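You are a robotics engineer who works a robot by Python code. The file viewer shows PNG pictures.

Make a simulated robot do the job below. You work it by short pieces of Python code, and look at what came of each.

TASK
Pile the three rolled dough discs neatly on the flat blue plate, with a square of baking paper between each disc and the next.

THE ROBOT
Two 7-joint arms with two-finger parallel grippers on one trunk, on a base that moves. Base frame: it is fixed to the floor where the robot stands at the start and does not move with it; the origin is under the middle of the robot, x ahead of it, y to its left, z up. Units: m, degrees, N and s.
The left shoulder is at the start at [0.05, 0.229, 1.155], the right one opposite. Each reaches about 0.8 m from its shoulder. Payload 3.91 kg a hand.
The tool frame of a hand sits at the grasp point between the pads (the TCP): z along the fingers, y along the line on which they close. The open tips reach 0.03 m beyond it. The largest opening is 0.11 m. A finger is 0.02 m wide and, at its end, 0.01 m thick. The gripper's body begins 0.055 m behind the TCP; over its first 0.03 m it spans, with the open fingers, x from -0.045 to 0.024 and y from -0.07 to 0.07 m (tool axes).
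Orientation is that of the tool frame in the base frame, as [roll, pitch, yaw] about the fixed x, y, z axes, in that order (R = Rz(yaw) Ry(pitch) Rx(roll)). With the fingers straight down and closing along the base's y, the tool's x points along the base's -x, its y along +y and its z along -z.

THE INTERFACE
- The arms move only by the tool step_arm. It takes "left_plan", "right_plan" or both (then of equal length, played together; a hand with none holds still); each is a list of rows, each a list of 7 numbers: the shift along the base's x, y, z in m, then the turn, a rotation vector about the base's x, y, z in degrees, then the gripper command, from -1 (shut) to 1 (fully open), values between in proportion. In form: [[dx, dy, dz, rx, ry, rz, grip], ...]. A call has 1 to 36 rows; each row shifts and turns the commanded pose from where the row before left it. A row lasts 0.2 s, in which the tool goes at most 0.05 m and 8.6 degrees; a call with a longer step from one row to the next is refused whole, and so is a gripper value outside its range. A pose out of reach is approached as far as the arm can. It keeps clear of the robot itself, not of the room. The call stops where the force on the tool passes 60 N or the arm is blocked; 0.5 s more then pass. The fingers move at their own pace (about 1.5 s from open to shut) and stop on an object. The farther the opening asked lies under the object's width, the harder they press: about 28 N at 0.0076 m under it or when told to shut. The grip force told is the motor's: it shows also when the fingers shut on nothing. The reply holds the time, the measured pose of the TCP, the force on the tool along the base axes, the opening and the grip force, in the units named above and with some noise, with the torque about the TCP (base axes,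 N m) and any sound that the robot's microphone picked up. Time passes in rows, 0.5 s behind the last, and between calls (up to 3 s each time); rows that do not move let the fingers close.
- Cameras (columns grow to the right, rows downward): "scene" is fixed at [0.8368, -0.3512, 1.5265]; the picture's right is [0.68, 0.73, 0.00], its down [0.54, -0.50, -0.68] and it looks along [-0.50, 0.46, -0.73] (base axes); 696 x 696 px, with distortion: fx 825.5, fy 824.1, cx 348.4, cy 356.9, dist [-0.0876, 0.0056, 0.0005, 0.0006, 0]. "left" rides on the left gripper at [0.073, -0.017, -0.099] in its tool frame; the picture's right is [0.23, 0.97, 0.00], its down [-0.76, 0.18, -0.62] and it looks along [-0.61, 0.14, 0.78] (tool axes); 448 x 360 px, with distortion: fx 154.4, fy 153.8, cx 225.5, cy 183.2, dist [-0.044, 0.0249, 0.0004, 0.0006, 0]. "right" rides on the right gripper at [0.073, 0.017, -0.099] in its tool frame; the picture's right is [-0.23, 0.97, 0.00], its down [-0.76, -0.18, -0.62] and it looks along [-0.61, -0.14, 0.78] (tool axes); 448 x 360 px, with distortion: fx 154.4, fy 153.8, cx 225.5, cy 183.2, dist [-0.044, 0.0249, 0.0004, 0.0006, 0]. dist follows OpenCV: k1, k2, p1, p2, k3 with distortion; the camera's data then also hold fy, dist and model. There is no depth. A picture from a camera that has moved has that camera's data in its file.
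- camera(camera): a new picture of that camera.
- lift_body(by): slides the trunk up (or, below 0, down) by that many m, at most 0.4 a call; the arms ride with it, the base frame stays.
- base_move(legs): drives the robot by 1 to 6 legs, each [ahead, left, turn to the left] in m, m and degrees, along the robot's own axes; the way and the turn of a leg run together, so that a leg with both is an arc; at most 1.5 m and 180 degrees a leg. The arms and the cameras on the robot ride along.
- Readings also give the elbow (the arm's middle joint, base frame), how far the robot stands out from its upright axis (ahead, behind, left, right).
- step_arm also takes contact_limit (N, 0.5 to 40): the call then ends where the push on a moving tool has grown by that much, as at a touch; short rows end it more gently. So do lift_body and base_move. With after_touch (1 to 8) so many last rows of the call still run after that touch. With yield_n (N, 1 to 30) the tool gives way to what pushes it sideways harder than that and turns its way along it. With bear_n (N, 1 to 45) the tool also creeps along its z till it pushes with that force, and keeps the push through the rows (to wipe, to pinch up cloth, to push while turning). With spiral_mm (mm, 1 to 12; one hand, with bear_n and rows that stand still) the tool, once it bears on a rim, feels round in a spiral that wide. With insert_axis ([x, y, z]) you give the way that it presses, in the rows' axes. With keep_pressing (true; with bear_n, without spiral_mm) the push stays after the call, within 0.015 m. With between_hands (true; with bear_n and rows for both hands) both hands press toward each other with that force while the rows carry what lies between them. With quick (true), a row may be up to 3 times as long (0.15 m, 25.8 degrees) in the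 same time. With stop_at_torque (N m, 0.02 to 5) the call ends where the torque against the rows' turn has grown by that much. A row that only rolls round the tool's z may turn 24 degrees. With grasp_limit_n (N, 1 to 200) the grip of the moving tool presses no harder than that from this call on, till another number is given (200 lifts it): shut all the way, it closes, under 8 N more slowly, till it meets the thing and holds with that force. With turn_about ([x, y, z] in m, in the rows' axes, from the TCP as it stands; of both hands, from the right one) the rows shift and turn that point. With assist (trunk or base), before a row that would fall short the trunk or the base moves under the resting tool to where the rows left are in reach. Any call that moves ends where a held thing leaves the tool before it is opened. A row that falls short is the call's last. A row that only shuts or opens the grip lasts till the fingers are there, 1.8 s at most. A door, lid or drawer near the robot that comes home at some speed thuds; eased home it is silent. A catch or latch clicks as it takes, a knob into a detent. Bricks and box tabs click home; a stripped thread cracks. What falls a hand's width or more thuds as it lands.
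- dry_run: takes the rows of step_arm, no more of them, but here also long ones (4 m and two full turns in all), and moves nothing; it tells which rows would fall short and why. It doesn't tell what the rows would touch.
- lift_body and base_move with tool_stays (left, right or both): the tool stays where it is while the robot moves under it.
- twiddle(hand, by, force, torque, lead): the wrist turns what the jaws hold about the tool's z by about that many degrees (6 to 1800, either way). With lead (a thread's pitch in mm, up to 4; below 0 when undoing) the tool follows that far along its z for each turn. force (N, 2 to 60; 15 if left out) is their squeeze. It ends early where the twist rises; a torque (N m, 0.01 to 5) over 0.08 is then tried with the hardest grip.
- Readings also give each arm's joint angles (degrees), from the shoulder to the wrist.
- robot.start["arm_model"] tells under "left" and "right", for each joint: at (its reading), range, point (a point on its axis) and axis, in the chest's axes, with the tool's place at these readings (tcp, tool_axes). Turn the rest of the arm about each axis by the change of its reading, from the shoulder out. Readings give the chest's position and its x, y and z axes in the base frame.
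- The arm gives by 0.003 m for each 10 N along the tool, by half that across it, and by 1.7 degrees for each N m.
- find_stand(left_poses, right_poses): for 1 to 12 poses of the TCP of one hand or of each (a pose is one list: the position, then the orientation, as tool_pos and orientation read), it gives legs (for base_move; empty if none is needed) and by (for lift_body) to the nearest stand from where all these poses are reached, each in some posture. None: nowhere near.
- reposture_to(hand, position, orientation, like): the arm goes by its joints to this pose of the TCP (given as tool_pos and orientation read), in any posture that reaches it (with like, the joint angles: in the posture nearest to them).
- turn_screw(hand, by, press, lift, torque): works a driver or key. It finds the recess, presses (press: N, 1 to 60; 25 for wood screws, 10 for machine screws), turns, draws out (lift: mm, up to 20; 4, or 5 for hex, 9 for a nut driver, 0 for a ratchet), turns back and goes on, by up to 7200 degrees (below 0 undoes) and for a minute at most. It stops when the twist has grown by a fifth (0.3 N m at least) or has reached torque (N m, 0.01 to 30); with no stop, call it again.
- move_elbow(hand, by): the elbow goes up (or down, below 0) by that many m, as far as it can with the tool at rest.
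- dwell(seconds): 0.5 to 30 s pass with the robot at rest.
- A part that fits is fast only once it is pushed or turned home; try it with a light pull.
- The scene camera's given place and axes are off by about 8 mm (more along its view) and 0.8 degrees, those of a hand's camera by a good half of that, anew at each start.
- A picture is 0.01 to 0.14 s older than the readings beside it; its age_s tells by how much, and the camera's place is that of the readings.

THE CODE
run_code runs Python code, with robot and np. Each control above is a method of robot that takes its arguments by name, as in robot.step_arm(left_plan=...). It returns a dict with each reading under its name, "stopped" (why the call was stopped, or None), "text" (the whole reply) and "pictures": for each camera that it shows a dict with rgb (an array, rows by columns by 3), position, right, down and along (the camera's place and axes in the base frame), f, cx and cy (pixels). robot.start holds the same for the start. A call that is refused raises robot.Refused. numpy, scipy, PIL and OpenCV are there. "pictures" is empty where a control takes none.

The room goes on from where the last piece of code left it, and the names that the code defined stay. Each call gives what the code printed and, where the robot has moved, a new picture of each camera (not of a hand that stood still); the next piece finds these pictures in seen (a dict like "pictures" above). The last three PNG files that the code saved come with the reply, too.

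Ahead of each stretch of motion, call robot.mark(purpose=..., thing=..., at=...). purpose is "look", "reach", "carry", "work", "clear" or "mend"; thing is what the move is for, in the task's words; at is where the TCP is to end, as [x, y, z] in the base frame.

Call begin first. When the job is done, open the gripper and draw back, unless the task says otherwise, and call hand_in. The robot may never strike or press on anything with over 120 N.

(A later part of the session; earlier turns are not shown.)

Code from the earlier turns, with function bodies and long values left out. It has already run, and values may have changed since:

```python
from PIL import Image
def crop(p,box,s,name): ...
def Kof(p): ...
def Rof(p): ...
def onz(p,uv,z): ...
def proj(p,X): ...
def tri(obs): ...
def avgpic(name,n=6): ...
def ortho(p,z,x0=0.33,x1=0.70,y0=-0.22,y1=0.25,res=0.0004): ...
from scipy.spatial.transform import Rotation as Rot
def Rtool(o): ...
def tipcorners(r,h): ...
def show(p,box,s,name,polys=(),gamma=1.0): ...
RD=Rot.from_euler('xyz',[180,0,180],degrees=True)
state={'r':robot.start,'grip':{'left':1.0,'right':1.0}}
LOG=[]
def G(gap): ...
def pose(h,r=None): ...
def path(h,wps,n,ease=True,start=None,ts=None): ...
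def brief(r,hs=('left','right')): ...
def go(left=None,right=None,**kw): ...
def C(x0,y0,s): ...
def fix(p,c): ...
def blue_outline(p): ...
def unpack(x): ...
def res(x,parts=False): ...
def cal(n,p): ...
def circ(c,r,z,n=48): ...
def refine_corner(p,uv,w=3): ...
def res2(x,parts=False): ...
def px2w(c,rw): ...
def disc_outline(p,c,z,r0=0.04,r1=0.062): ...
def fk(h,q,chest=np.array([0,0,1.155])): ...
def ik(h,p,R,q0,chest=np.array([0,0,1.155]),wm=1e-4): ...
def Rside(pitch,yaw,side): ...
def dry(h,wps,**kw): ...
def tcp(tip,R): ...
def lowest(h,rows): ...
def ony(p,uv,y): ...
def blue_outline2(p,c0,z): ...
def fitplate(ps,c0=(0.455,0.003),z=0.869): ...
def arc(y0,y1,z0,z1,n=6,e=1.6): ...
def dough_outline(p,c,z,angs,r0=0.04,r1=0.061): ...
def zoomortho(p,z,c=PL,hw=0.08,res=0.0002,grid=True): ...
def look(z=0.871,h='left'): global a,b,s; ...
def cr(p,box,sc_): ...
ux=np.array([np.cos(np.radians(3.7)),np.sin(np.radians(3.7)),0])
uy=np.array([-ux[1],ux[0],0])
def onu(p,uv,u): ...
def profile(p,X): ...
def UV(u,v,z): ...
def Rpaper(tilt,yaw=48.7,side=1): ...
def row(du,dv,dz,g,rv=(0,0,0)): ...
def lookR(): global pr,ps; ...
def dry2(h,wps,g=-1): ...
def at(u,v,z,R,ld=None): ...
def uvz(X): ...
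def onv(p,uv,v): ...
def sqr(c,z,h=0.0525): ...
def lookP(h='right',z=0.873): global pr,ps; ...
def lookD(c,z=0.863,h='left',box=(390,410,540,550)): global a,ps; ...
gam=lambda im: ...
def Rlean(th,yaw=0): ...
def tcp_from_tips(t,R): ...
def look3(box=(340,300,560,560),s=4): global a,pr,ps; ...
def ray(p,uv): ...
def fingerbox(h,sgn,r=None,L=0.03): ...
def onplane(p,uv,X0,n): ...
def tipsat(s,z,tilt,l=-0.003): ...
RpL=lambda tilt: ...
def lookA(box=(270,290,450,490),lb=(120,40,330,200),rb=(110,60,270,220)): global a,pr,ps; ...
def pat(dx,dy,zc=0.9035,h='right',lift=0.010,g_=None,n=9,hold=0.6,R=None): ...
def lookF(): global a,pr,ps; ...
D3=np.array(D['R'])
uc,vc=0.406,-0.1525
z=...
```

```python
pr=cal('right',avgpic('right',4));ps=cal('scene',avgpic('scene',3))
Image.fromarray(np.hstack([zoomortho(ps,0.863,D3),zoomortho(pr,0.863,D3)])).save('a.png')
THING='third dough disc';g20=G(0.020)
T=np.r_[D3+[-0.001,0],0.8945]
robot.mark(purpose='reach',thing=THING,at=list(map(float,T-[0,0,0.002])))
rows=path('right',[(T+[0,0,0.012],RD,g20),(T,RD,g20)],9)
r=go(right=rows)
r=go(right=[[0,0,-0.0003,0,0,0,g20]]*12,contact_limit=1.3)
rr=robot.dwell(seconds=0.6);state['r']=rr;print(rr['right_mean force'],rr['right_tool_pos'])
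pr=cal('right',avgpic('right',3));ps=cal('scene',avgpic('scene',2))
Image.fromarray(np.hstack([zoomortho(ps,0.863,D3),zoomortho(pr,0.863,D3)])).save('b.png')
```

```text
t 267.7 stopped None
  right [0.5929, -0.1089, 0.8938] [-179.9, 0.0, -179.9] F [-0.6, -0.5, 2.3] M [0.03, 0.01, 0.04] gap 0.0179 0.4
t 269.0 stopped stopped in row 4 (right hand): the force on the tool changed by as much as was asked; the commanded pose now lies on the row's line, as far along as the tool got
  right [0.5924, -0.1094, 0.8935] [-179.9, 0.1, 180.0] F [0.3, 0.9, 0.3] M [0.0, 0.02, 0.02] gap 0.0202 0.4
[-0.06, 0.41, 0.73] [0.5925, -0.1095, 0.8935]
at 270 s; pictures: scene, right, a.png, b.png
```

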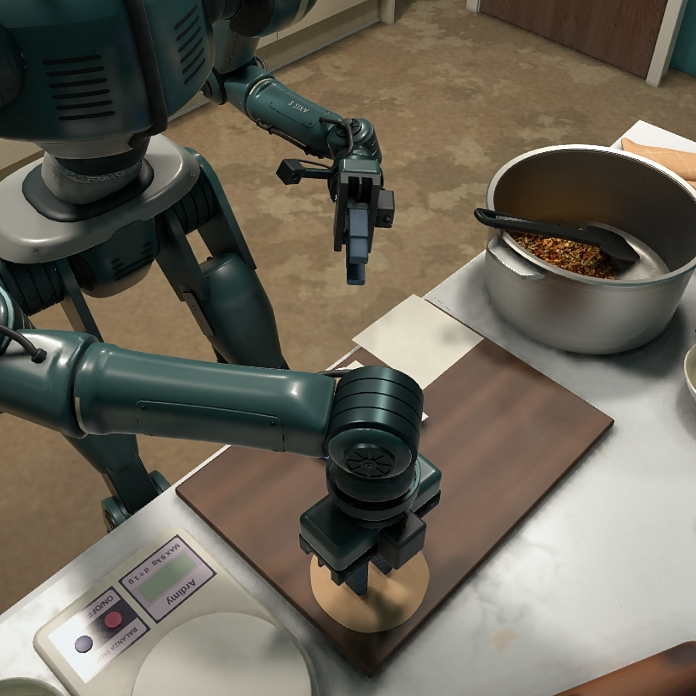

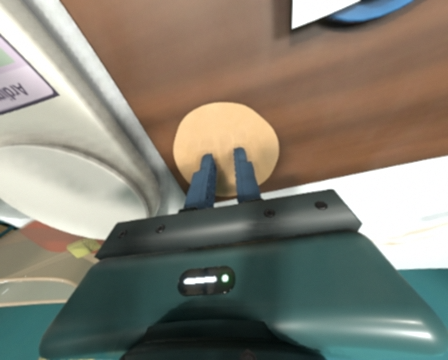

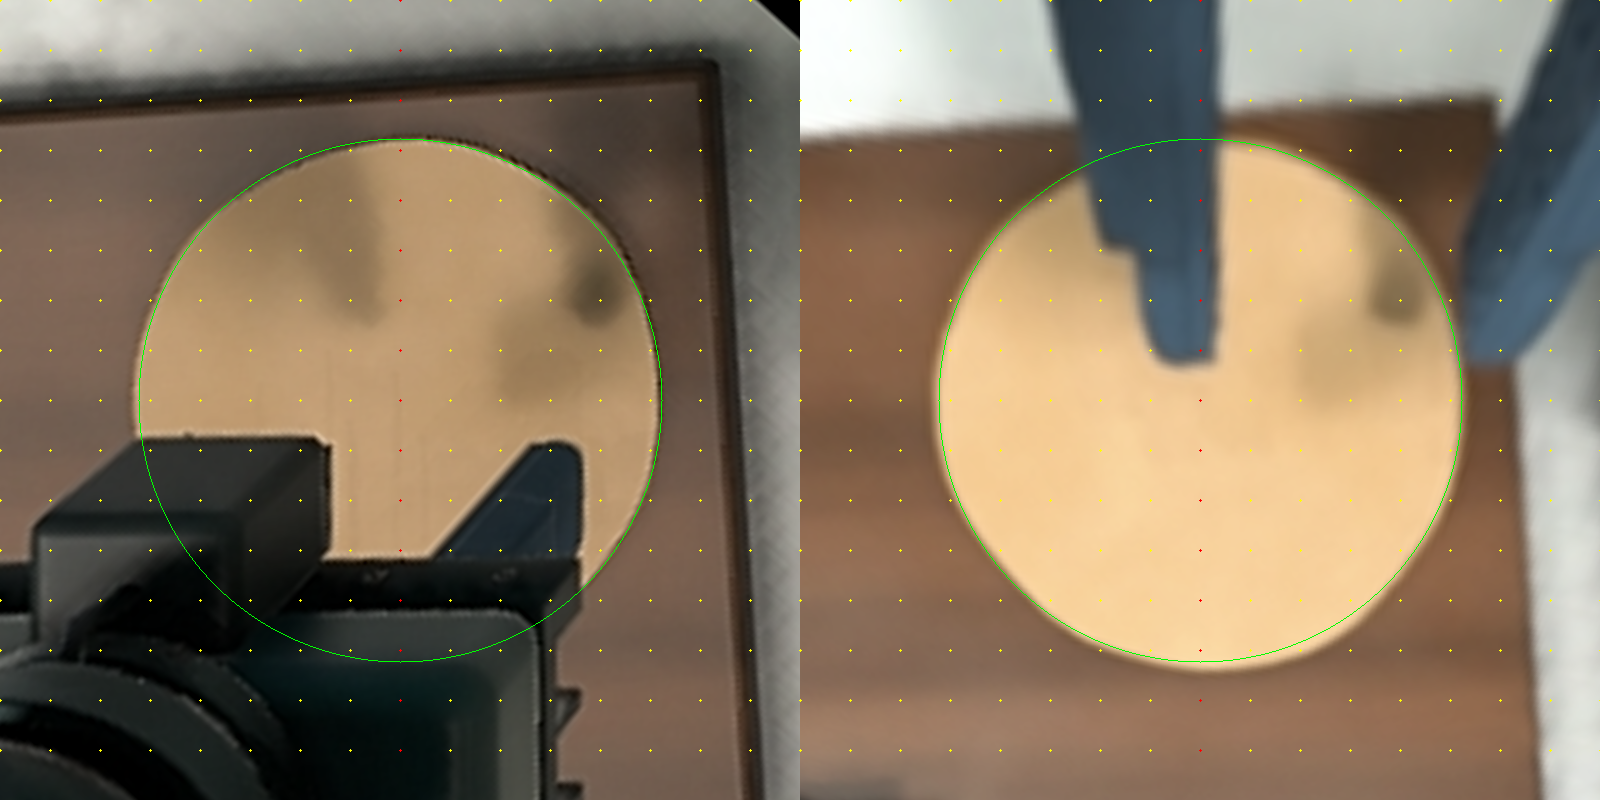

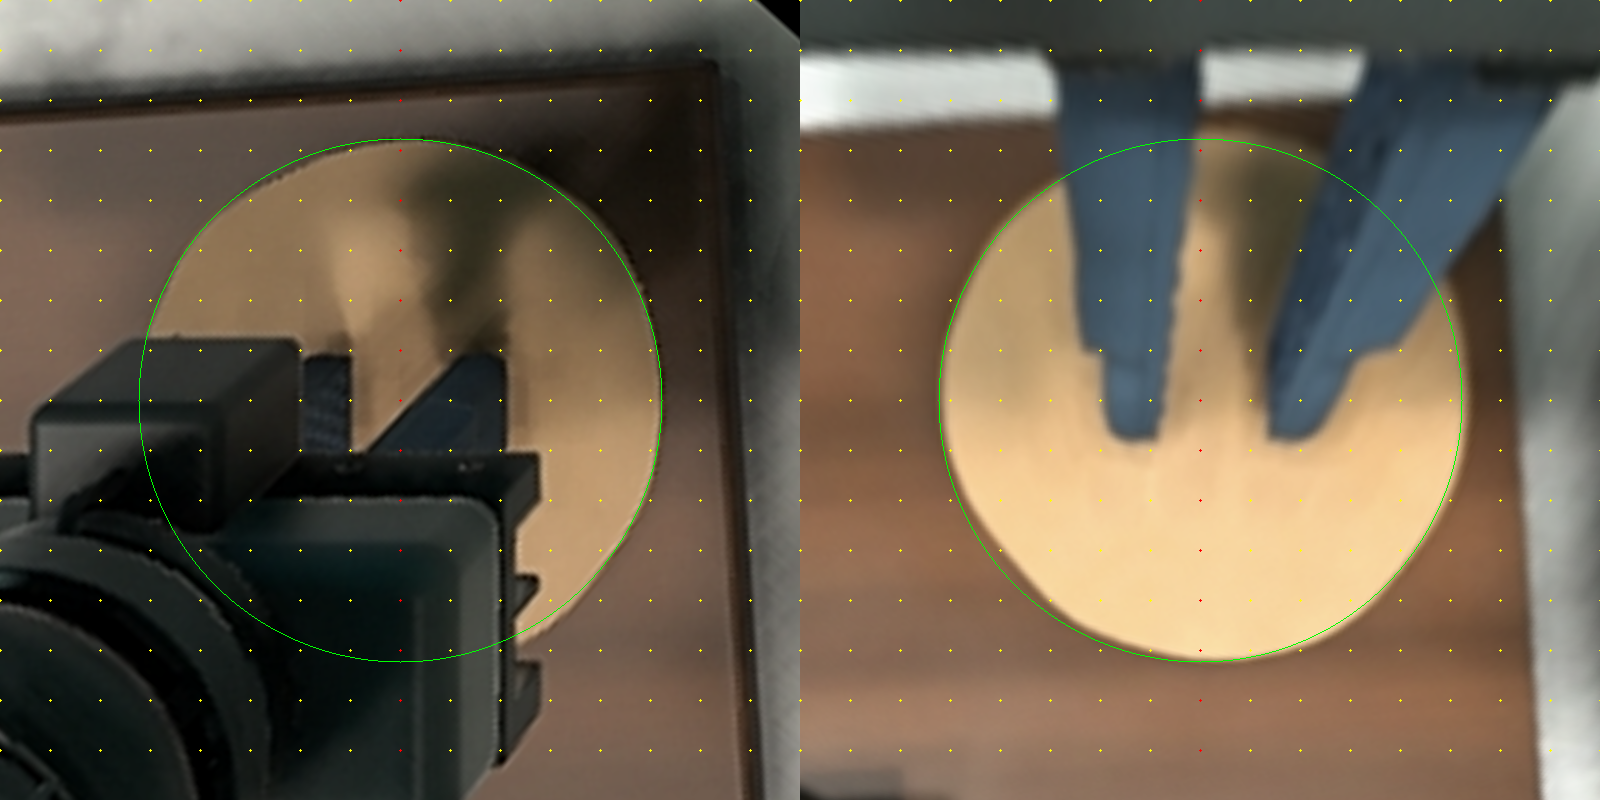

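```python
uc,vc=0.405,-0.1525
p0,_=pose('right');disp=UV(uc,vc,0)-np.r_[D3+[0,-0.0005],0];print(disp)
endT=p0+disp
robot.mark(purpose='carry',thing=THING,at=list(map(float,endT)))
u_=np.r_[0,np.cumsum([0.002,0.004,0.006]+[0.007]*5)]
dirn=disp/np.linalg.norm(disp);side_=np.array([0,-1.,0])
rows=[list(map(float,np.r_[(u_[i+1]-u_[i])*(dirn+0.04*side_),0,0,0,g20])) for i in range(len(u_)-1)]
r=go(right=rows,bear_n=1.2);print(r['text'][:700])
p1,_=pose('right');c1=D3+(p1-p0)[:2]
pr=cal('right',avgpic('right',3));ps=cal('scene',avgpic('scene',2))
Image.fromarray(np.hstack([zoomortho(ps,0.863,c1),zoomortho(pr,0.863,c1)])).save('b.png')
```

```text
[-0.1794 -0.0179  0.    ]
t 271.6 stopped None
  right [0.5451, -0.1147, 0.8932] [-179.9, 0.3, -179.9] F [0.8, -0.3, 0.3] M [0.0, 0.0, 0.01] gap 0.0201 0.1
time_s: 271.6
left_tool_pos: [0.3049, 0.1418, 0.9091]
left_orientation: [-94.8, -4.6, -131.3]
left_ft_force: [-0.5, 0.2, -1.1]
left_moment: [0.0, -0.02, 0.01]
left_finger_gap: 0.0251
left_finger_force: 0.1
left_joint angles: [-41.0, 8.5, 5.4, 136.7, -94.4, 40.5, -160.7]
left_elbow: [-0.1396, 0.2768, 0.9126]
right_tool_pos: [0.5451, -0.1147, 0.8932]
right_orientation: [-179.9, 0.3, -179.9]
right_ft_force: [0.8, -0.3, 0.3]
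right_moment: [0.0, 0.0, 0.01]
right_finger_gap: 0.0201
right_finger_force: 0.1
right_joint angles: [74.0, 22.4, -77.7, 73.5, -106.1, 91.4, -130.8]
right_elbow: [0.3326, -0.3268, 1.0816]
right joints allow a turn about the tool's z of: [320.0, -40.0]
trunk travel left (down,
at 272 s; pictures: scene, right, b.png
```

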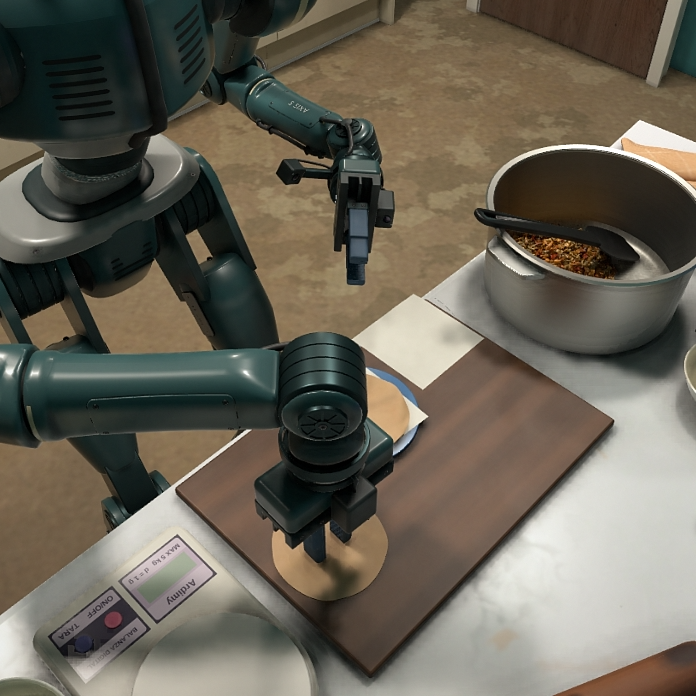

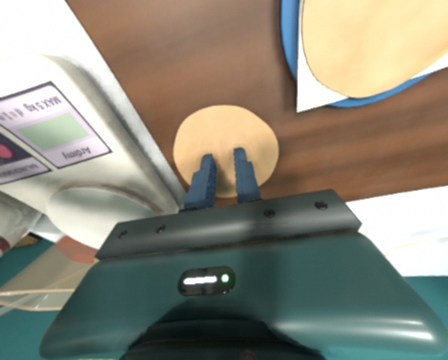

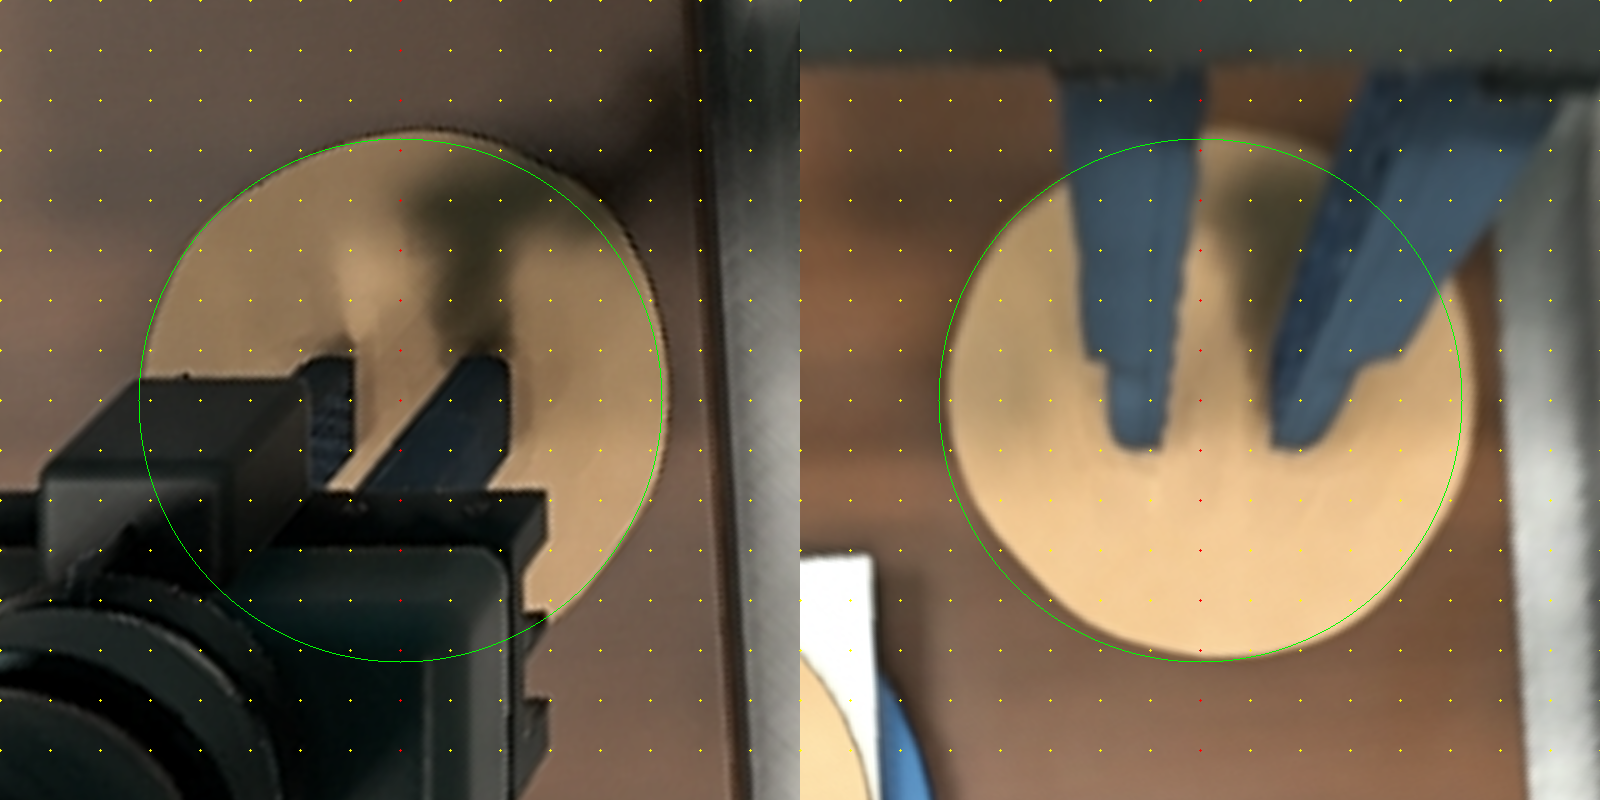

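```python
vc=-0.151
cnow=np.r_[c1+[0.0015,-0.0015],0];disp=UV(uc,vc,0)-cnow;print(disp)
w=np.array([0.3,0.6,0.85]+[1]*14+[0.85,0.6,0.35,0.15]);w=w/w.sum()
robot.mark(purpose='carry',thing=THING,at=list(map(float,p1+disp)))
rows=[list(map(float,np.r_[wi*disp,0,0,0,g20])) for wi in w]
r=go(right=rows,bear_n=1.2)
c2=UV(uc,vc,0)[:2]
pr=cal('right',avgpic('right',3));ps=cal('scene',avgpic('scene',2));a=cal('left',avgpic('left',3))
Image.fromarray(np.hstack([zoomortho(ps,0.863,c2),zoomortho(pr,0.863,c2)])).save('b.png')
show(a,(215,10,295,110),10,'a.png',[],0.9);show(ps,(150,400,330,550),6,'c.png',[],0.8)
```

```text
[-0.1336 -0.0102  0.    ]
t 276.2 stopped None
  right [0.4114, -0.127, 0.8942] [-179.9, 0.2, -180.0] F [1.2, -0.2, 0.3] M [0.0, -0.01, -0.02] gap 0.0201 0.0
at 276 s; pictures: scene, right, b.png, a.png, c.png
```

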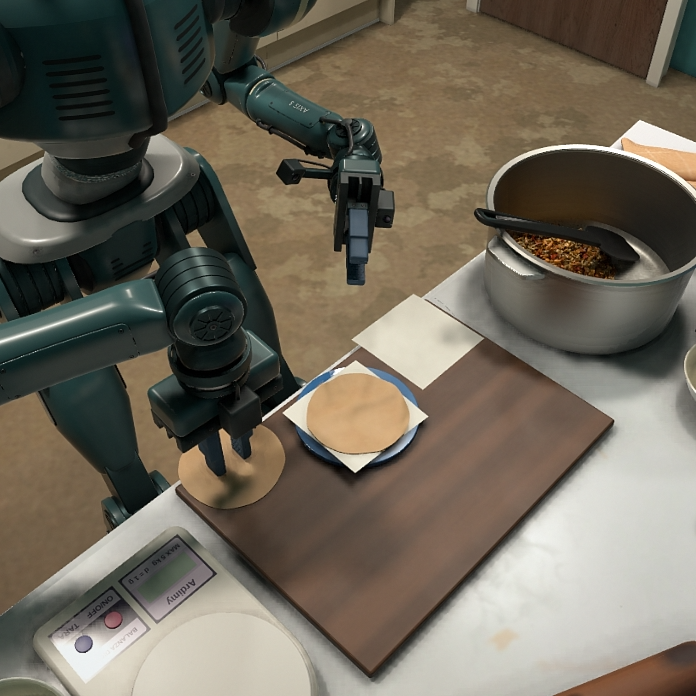

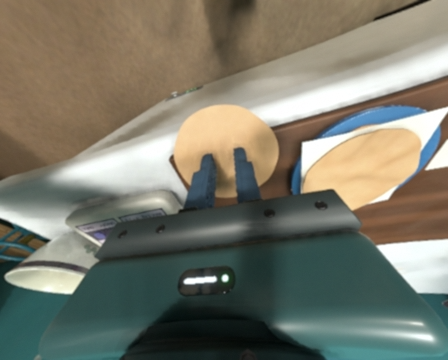

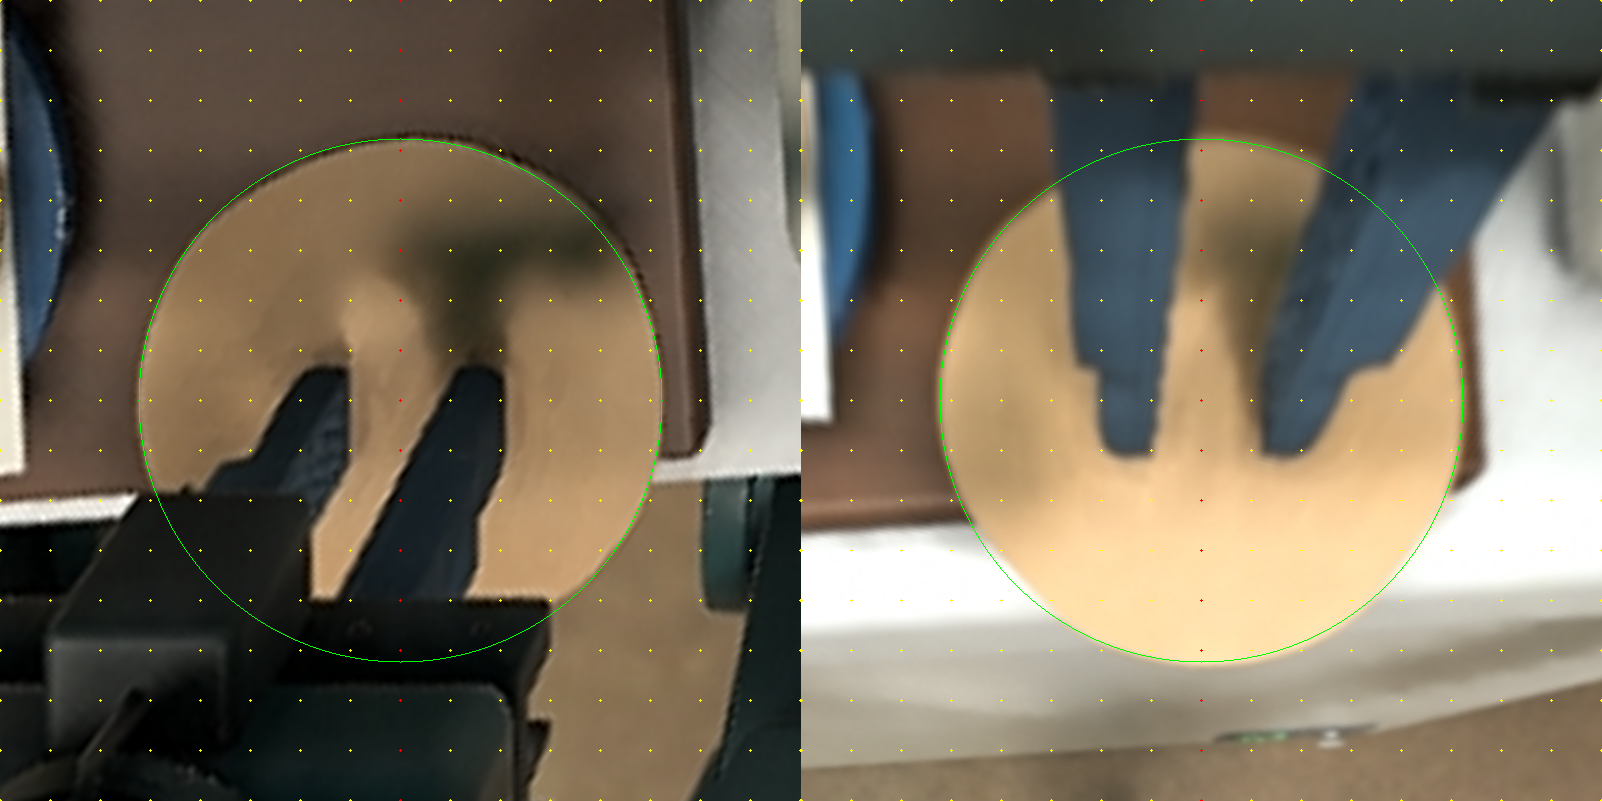

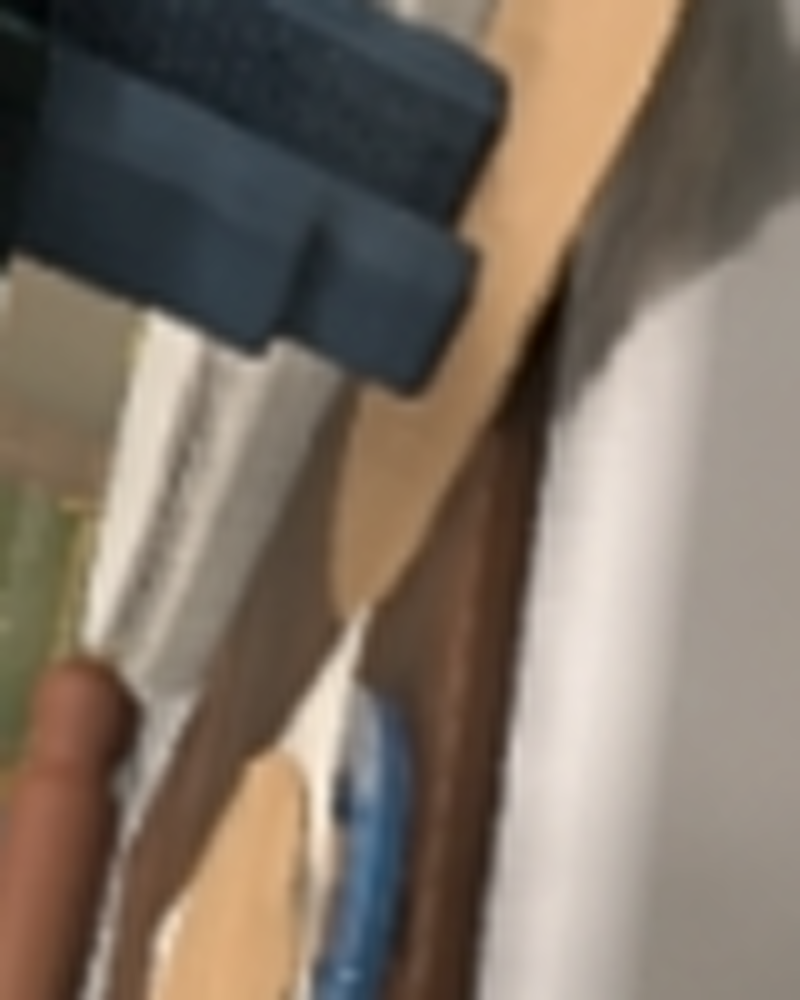

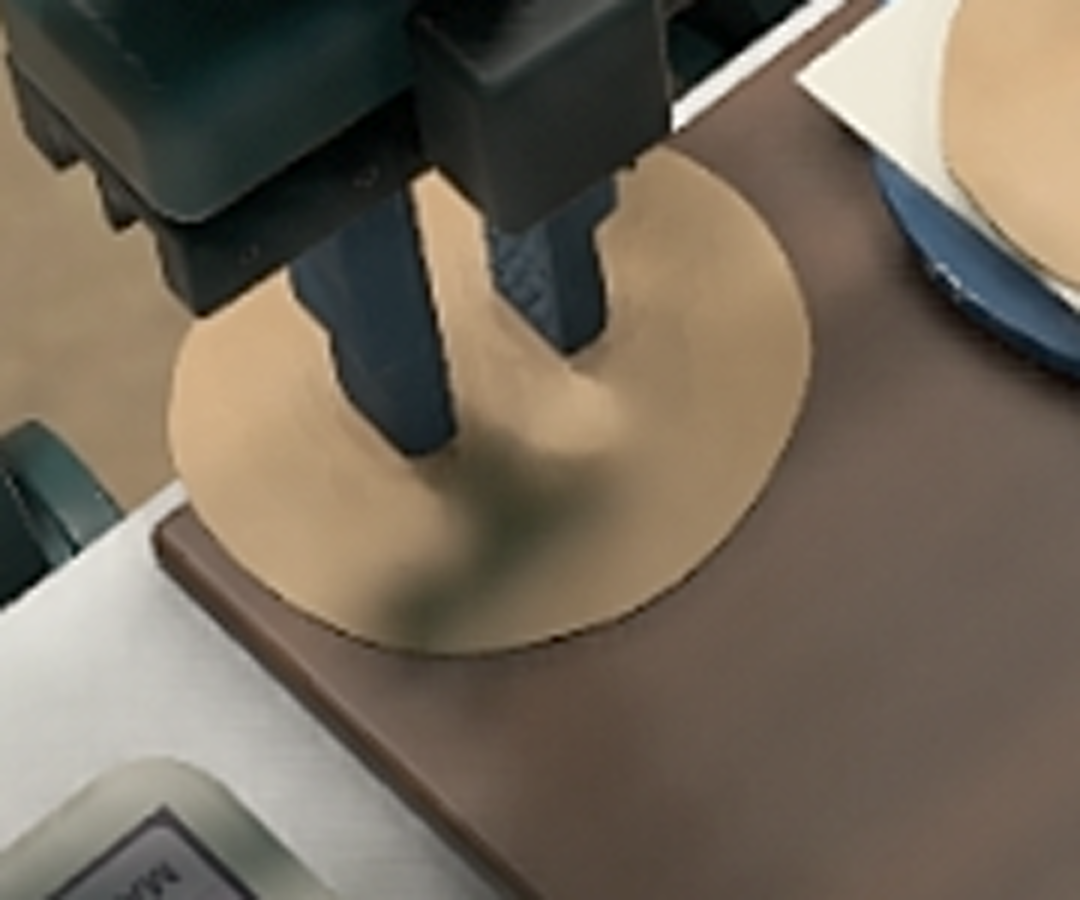

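```python
phi=15;RG=Rside(5,phi+3.7,1);dh=np.array([np.cos(np.radians(phi+3.7)),np.sin(np.radians(phi+3.7)),0]);c3=UV(uc,vc,0)
robot.mark(purpose='reach',thing=THING,at=list(map(float,tcp_from_tips(c3-0.035*dh+0.864*z,RG))))
r=go(right=[[0,0,0.001,0,0,0,g20],[0,0,0.003,0,0,0,g20],[0,0,0.004,0,0,0,g20],[0,0,0.004,0,0,0,g20]])
pr=cal('right',avgpic('right',3));ps=cal('scene',avgpic('scene',2));a=cal('left',avgpic('left',3))
Image.fromarray(np.hstack([zoomortho(ps,0.863,c2),zoomortho(pr,0.863,c2)])).save('b.png')
show(a,(215,0,305,100),10,'a.png',[],0.9);show(ps,(150,400,330,550),6,'c.png',[],0.8)
```

```text
t 277.7 stopped None
  right [0.4123, -0.1269, 0.9052] [-179.9, 0.2, -179.9] F [-0.2, 0.5, -0.9] M [-0.01, 0.03, 0.01] gap 0.0201 0.0
at 278 s; pictures: scene, right, b.png, a.png, c.png
```

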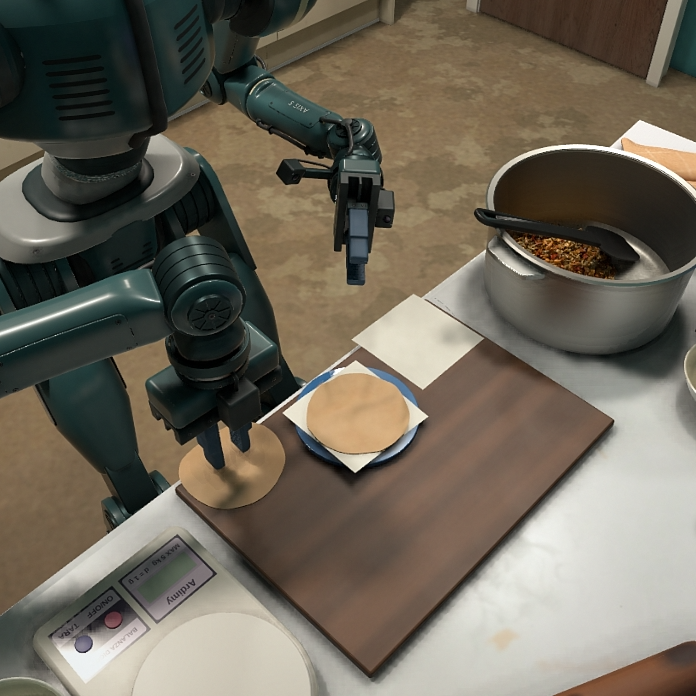

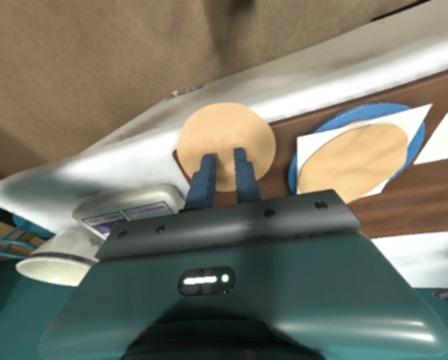

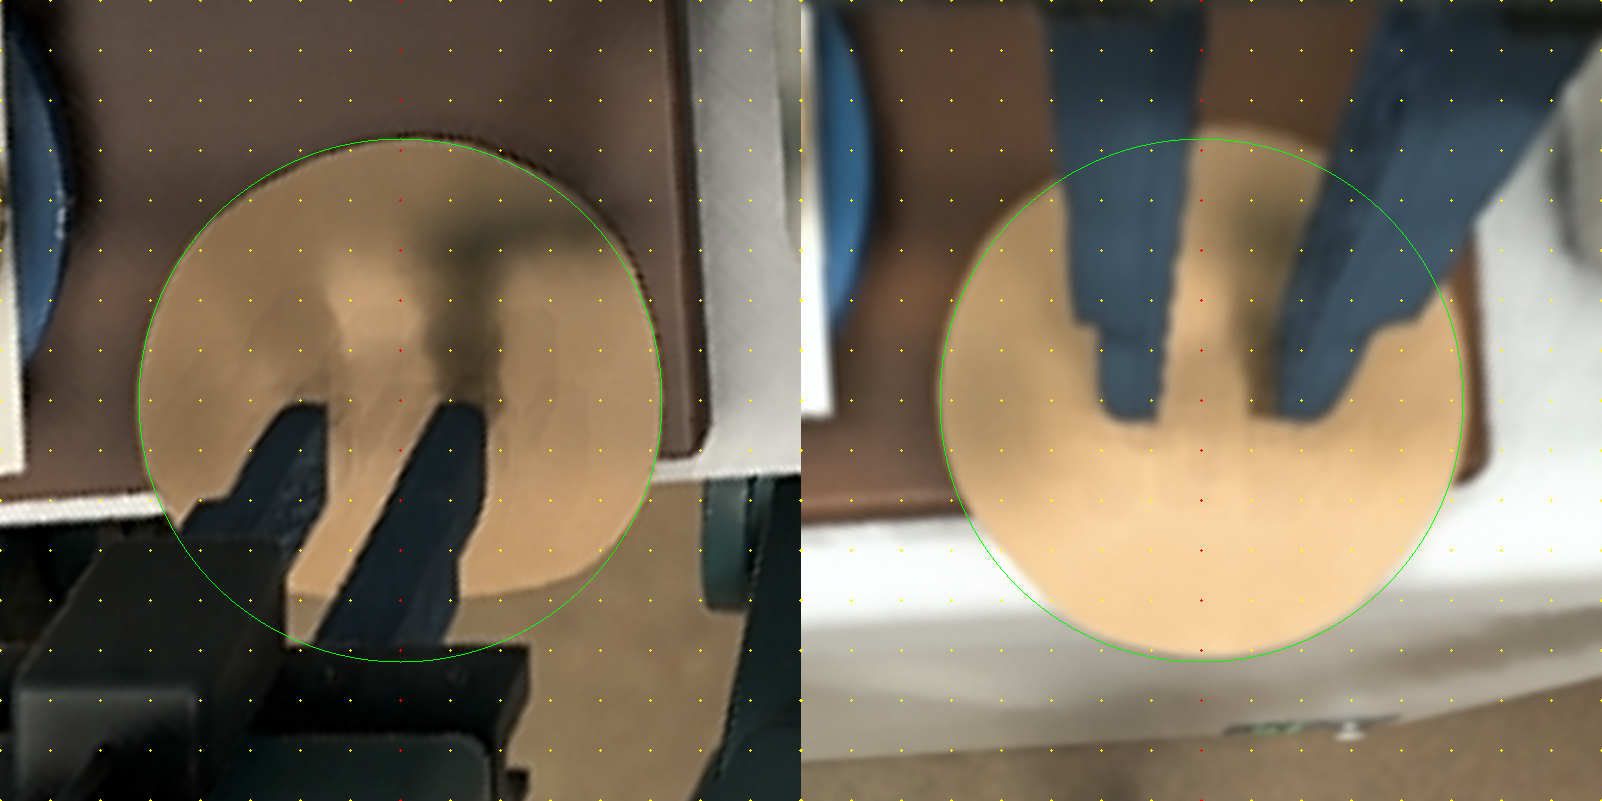

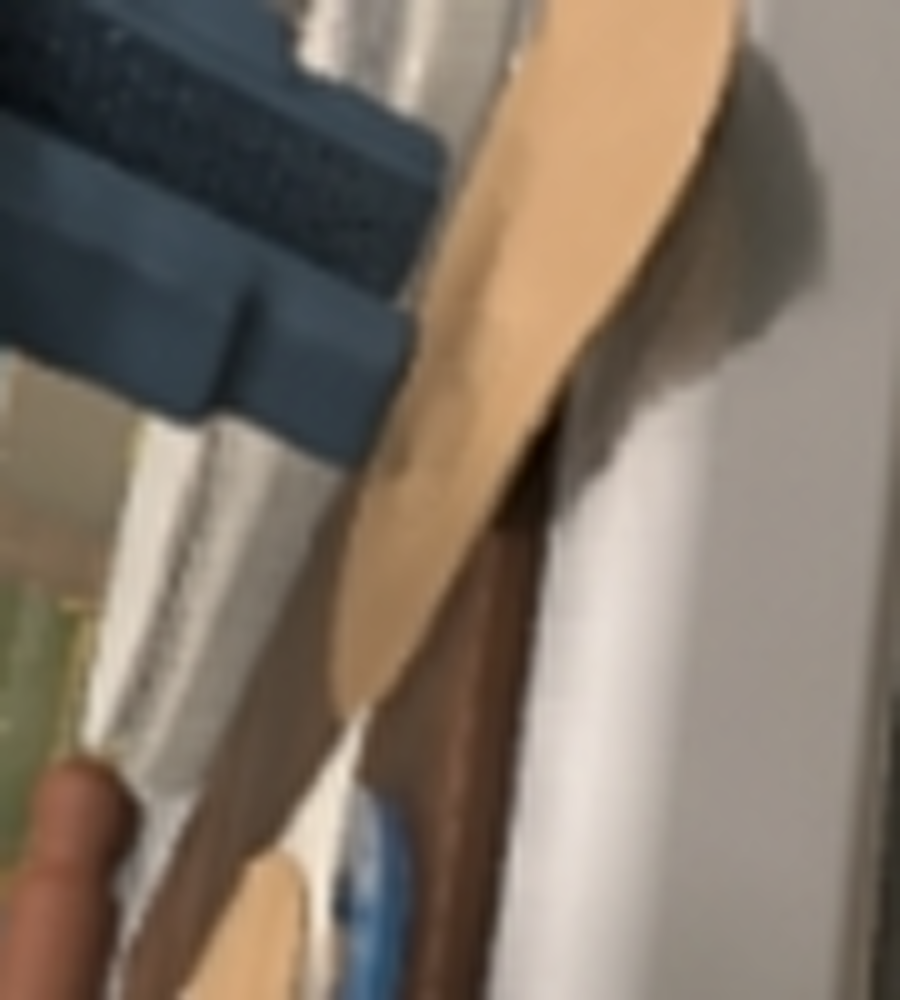

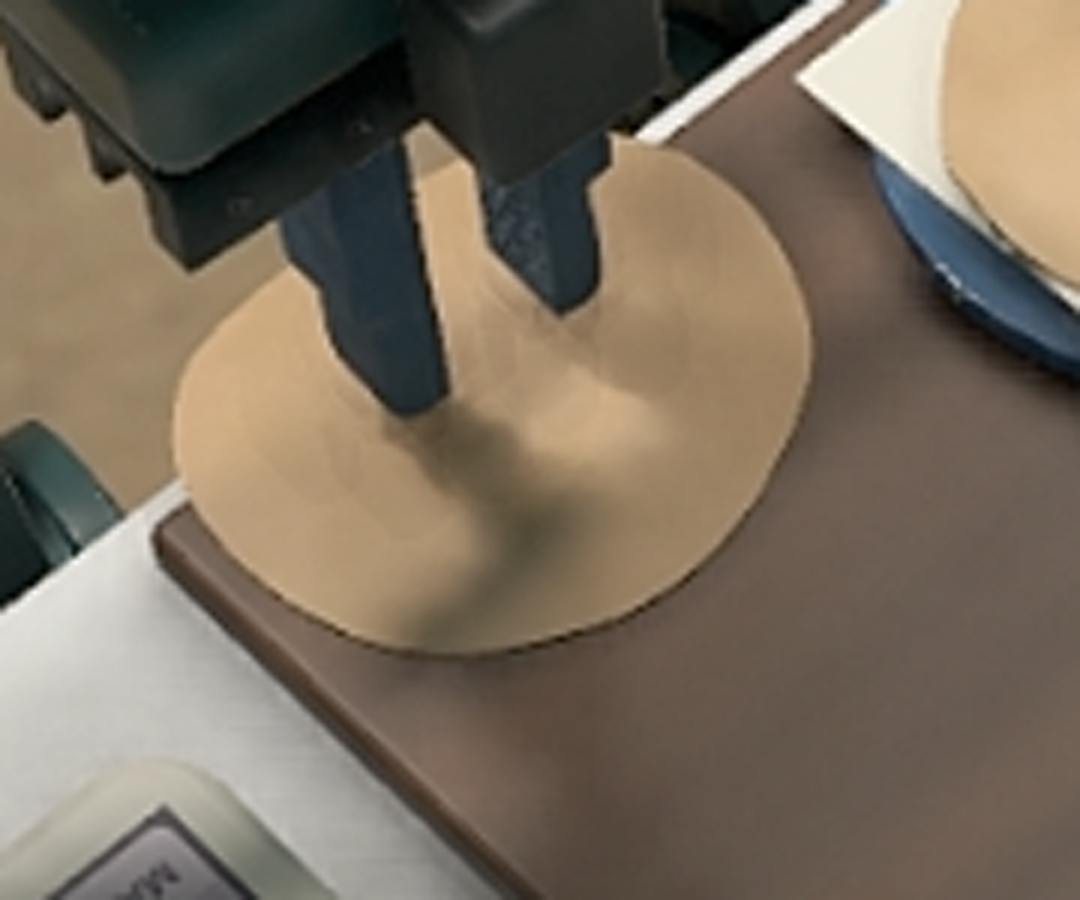

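```python
g32=G(0.032)
wps=[(tcp_from_tips(c3-0.012*dh+0.900*z,Rside(55,62,1)),Rside(55,62,1),G(0.022)),(tcp_from_tips(c3-0.055*dh+0.897*z,Rside(20,35,1)),Rside(20,35,1),G(0.028)),(tcp_from_tips(c3-0.063*dh+0.880*z,Rside(9,23,1)),Rside(9,23,1),g32),(tcp_from_tips(c3-0.061*dh+0.858*z,RG),RG,g32)]
rows=path('right',wps,22)
print(max(np.linalg.norm(w[3:6]) for w in rows));t=robot.dry_run(right_plan=rows)['text'];print(t)
p,R=pose('right')
for w in rows:
    p=p+w[:3];R=Rot.from_rotvec(w[3:6],degrees=True)*R;gp_=(w[6]+1)*0.055
    X=p+R.apply(np.array([[x,y,0.03] for x in(-.01,.01) for y in(-gp_/2-0.01,gp_/2+0.01)]))
    i=np.argmin(X[:,2]);print(round(float((X@ux).max()),3),X[i,2].round(3),end=' | ')
```

```text
6.882994552785306
every row is in reach
0.415 0.876 | 0.416 0.878 | 0.416 0.879 | 0.417 0.881 | 0.417 0.883 | 0.416 0.885 | 0.415 0.886 | 0.414 0.887 | 0.412 0.888 | 0.409 0.888 | 0.404 0.886 | 0.397 0.885 | 0.388 0.882 | 0.379 0.88 | 0.371 0.877 | 0.365 0.875 | 0.36 0.871 | 0.355 0.866 | 0.352 0.859 | 0.351 0.852 | 0.351 0.842 | 0.351 0.832 |
at 278 s; pictures: scene
```

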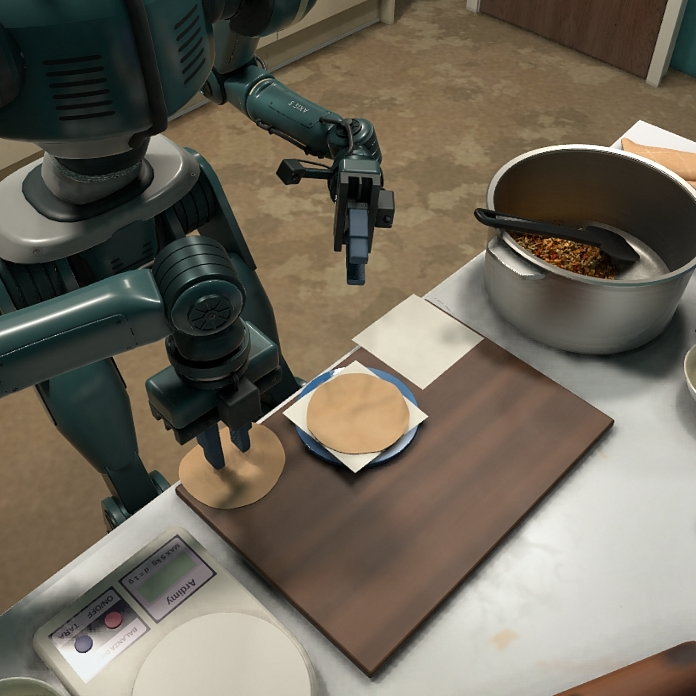

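```python
r=go(right=rows);print(r['right_joint angles'],r['right_elbow'])
def look4():
    global a,ps,pr
    pr=cal('right',avgpic('right',3));ps=cal('scene',avgpic('scene',2));a=cal('left',avgpic('left',3))
    show(a,(235,0,335,80),10,'a.png',[],0.9);show(pr,(170,100,280,210),9,'b.png',[],1.3);show(ps,(130,380,310,530),6,'c.png',[],0.8)
    p,R=pose('right');gp_=state['r']['right_finger_gap']
    X=p+R.apply([[-0.01,-gp_/2,0.03],[0.01,-gp_/2,0.03]]);print('lower pad corners u,v,z',np.c_[X@ux,X@uy,X[:,2]].round(4))
look4()
```

```text
t 282.9 stopped None
  right [0.3262, -0.1529, 0.8614] [95.1, 0.1, 108.8] F [-0.1, 0.1, -0.6] M [0.03, 0.01, 0.01] gap 0.0315 0.1
[-41.7, 15.2, -11.6, 129.4, -165.0, 0.8, -101.6] [-0.1357, -0.3056, 0.9199]
lower pad corners u,v,z [[ 0.3458 -0.1759  0.8431]
 [ 0.3406 -0.1566  0.843 ]]
at 283 s; pictures: scene, right, a.png, b.png, c.png
```

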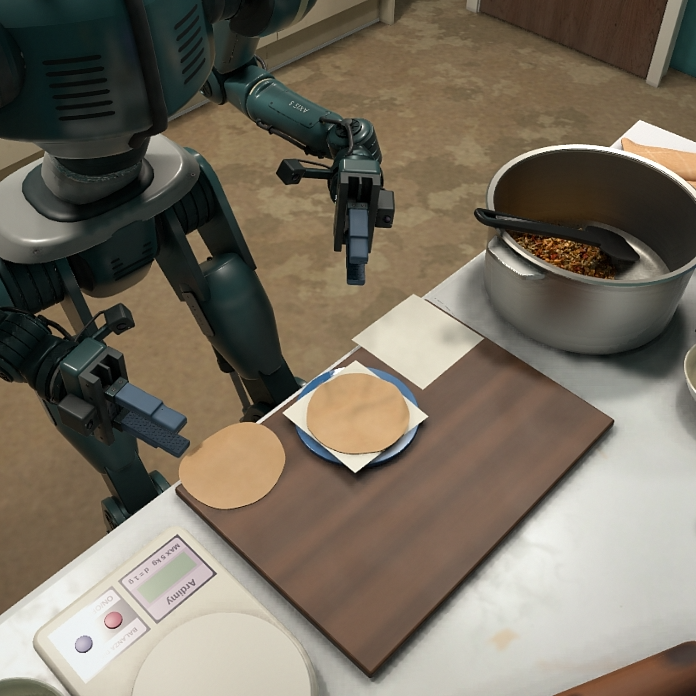

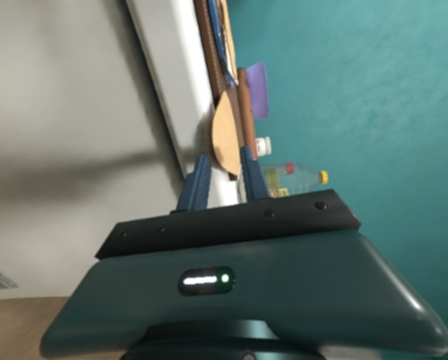

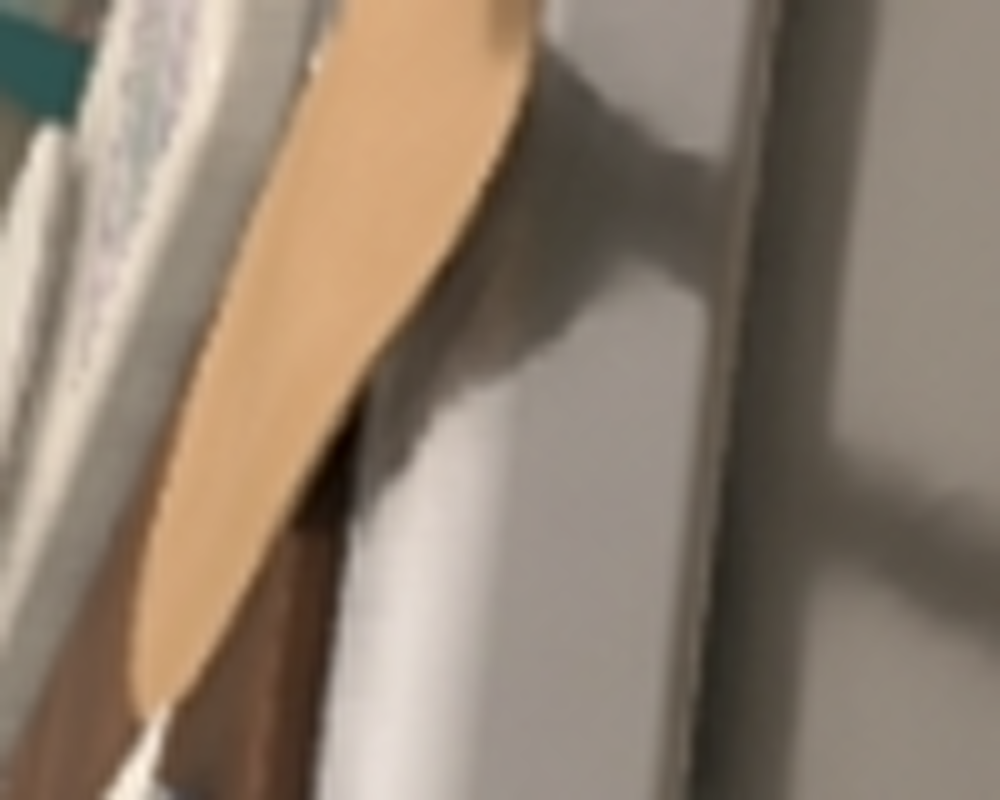

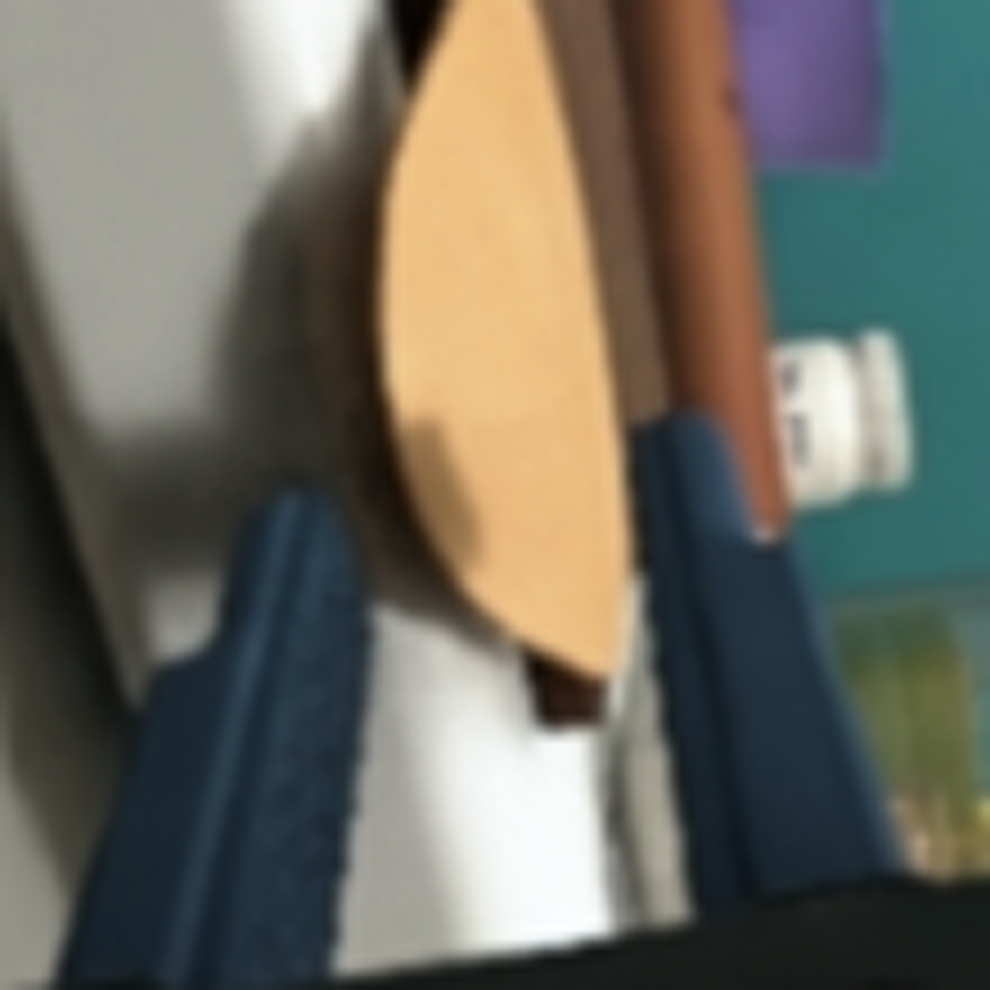

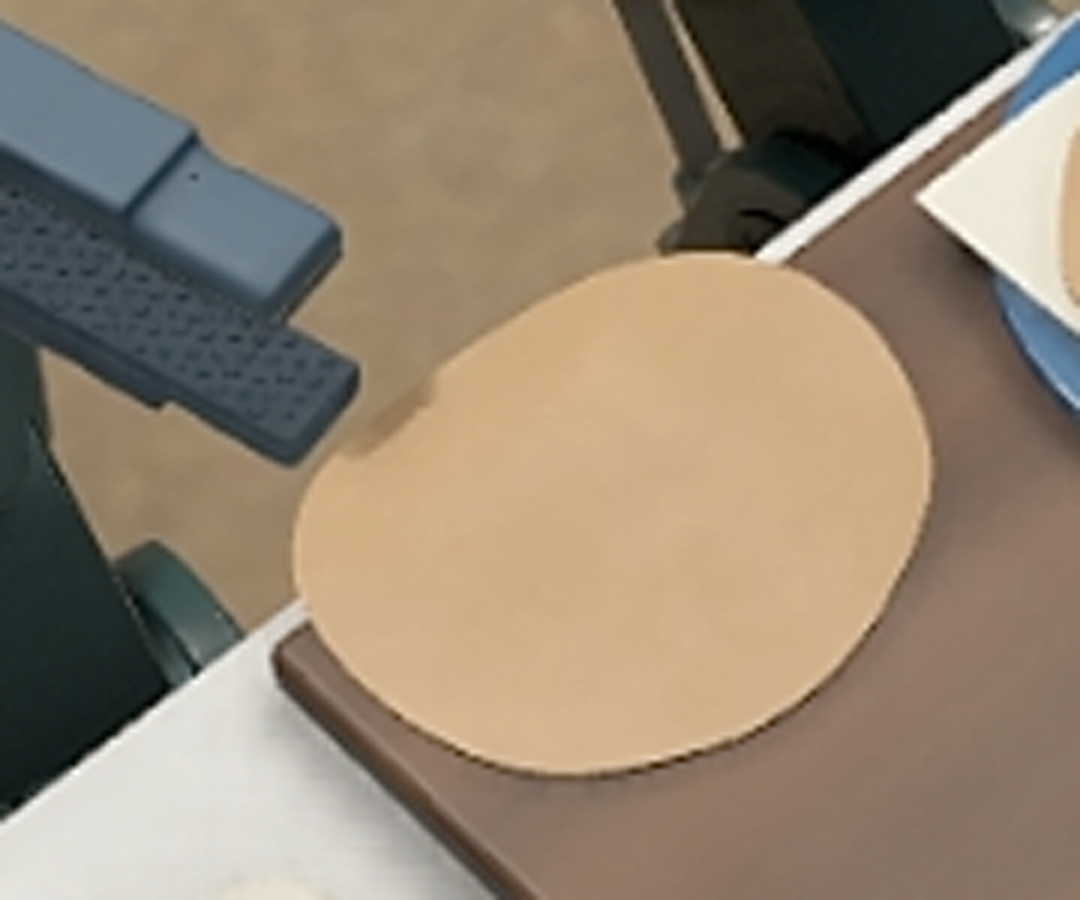

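```python
p,R=pose('right');g11=G(0.011)
wps=[(p+0.0195*dh,RG,g32),(p+0.0205*dh+[0,0,0.005],RG,G(0.022)),(p+0.021*dh+[0,0,0.0105],RG,g11)]
rows=path('right',wps,10,ts=[0.5,0.75,1])+[[0,0,0,0,0,0,g11]]
t=robot.dry_run(right_plan=rows+[list(map(float,np.r_[0.011*dh,0,0,0,g11]))])['text'];print(t)
assert t.startswith('every')
r=go(right=rows,contact_limit=4);print(r['right_joint angles'])
look4()
```

```text
every row is in reach
t 285.8 stopped None
  right [0.3464, -0.1461, 0.8713] [94.7, -0.4, 108.6] F [-0.2, 0.0, 0.3] M [-0.01, 0.01, 0.03] gap 0.0112 0.1
[-38.0, 11.5, -11.0, 129.5, -146.5, 5.8, -121.3]
lower pad corners u,v,z [[ 0.3673 -0.1702  0.8632]
 [ 0.3621 -0.1509  0.8633]]
at 286 s; pictures: scene, right, a.png, b.png, c.png
```

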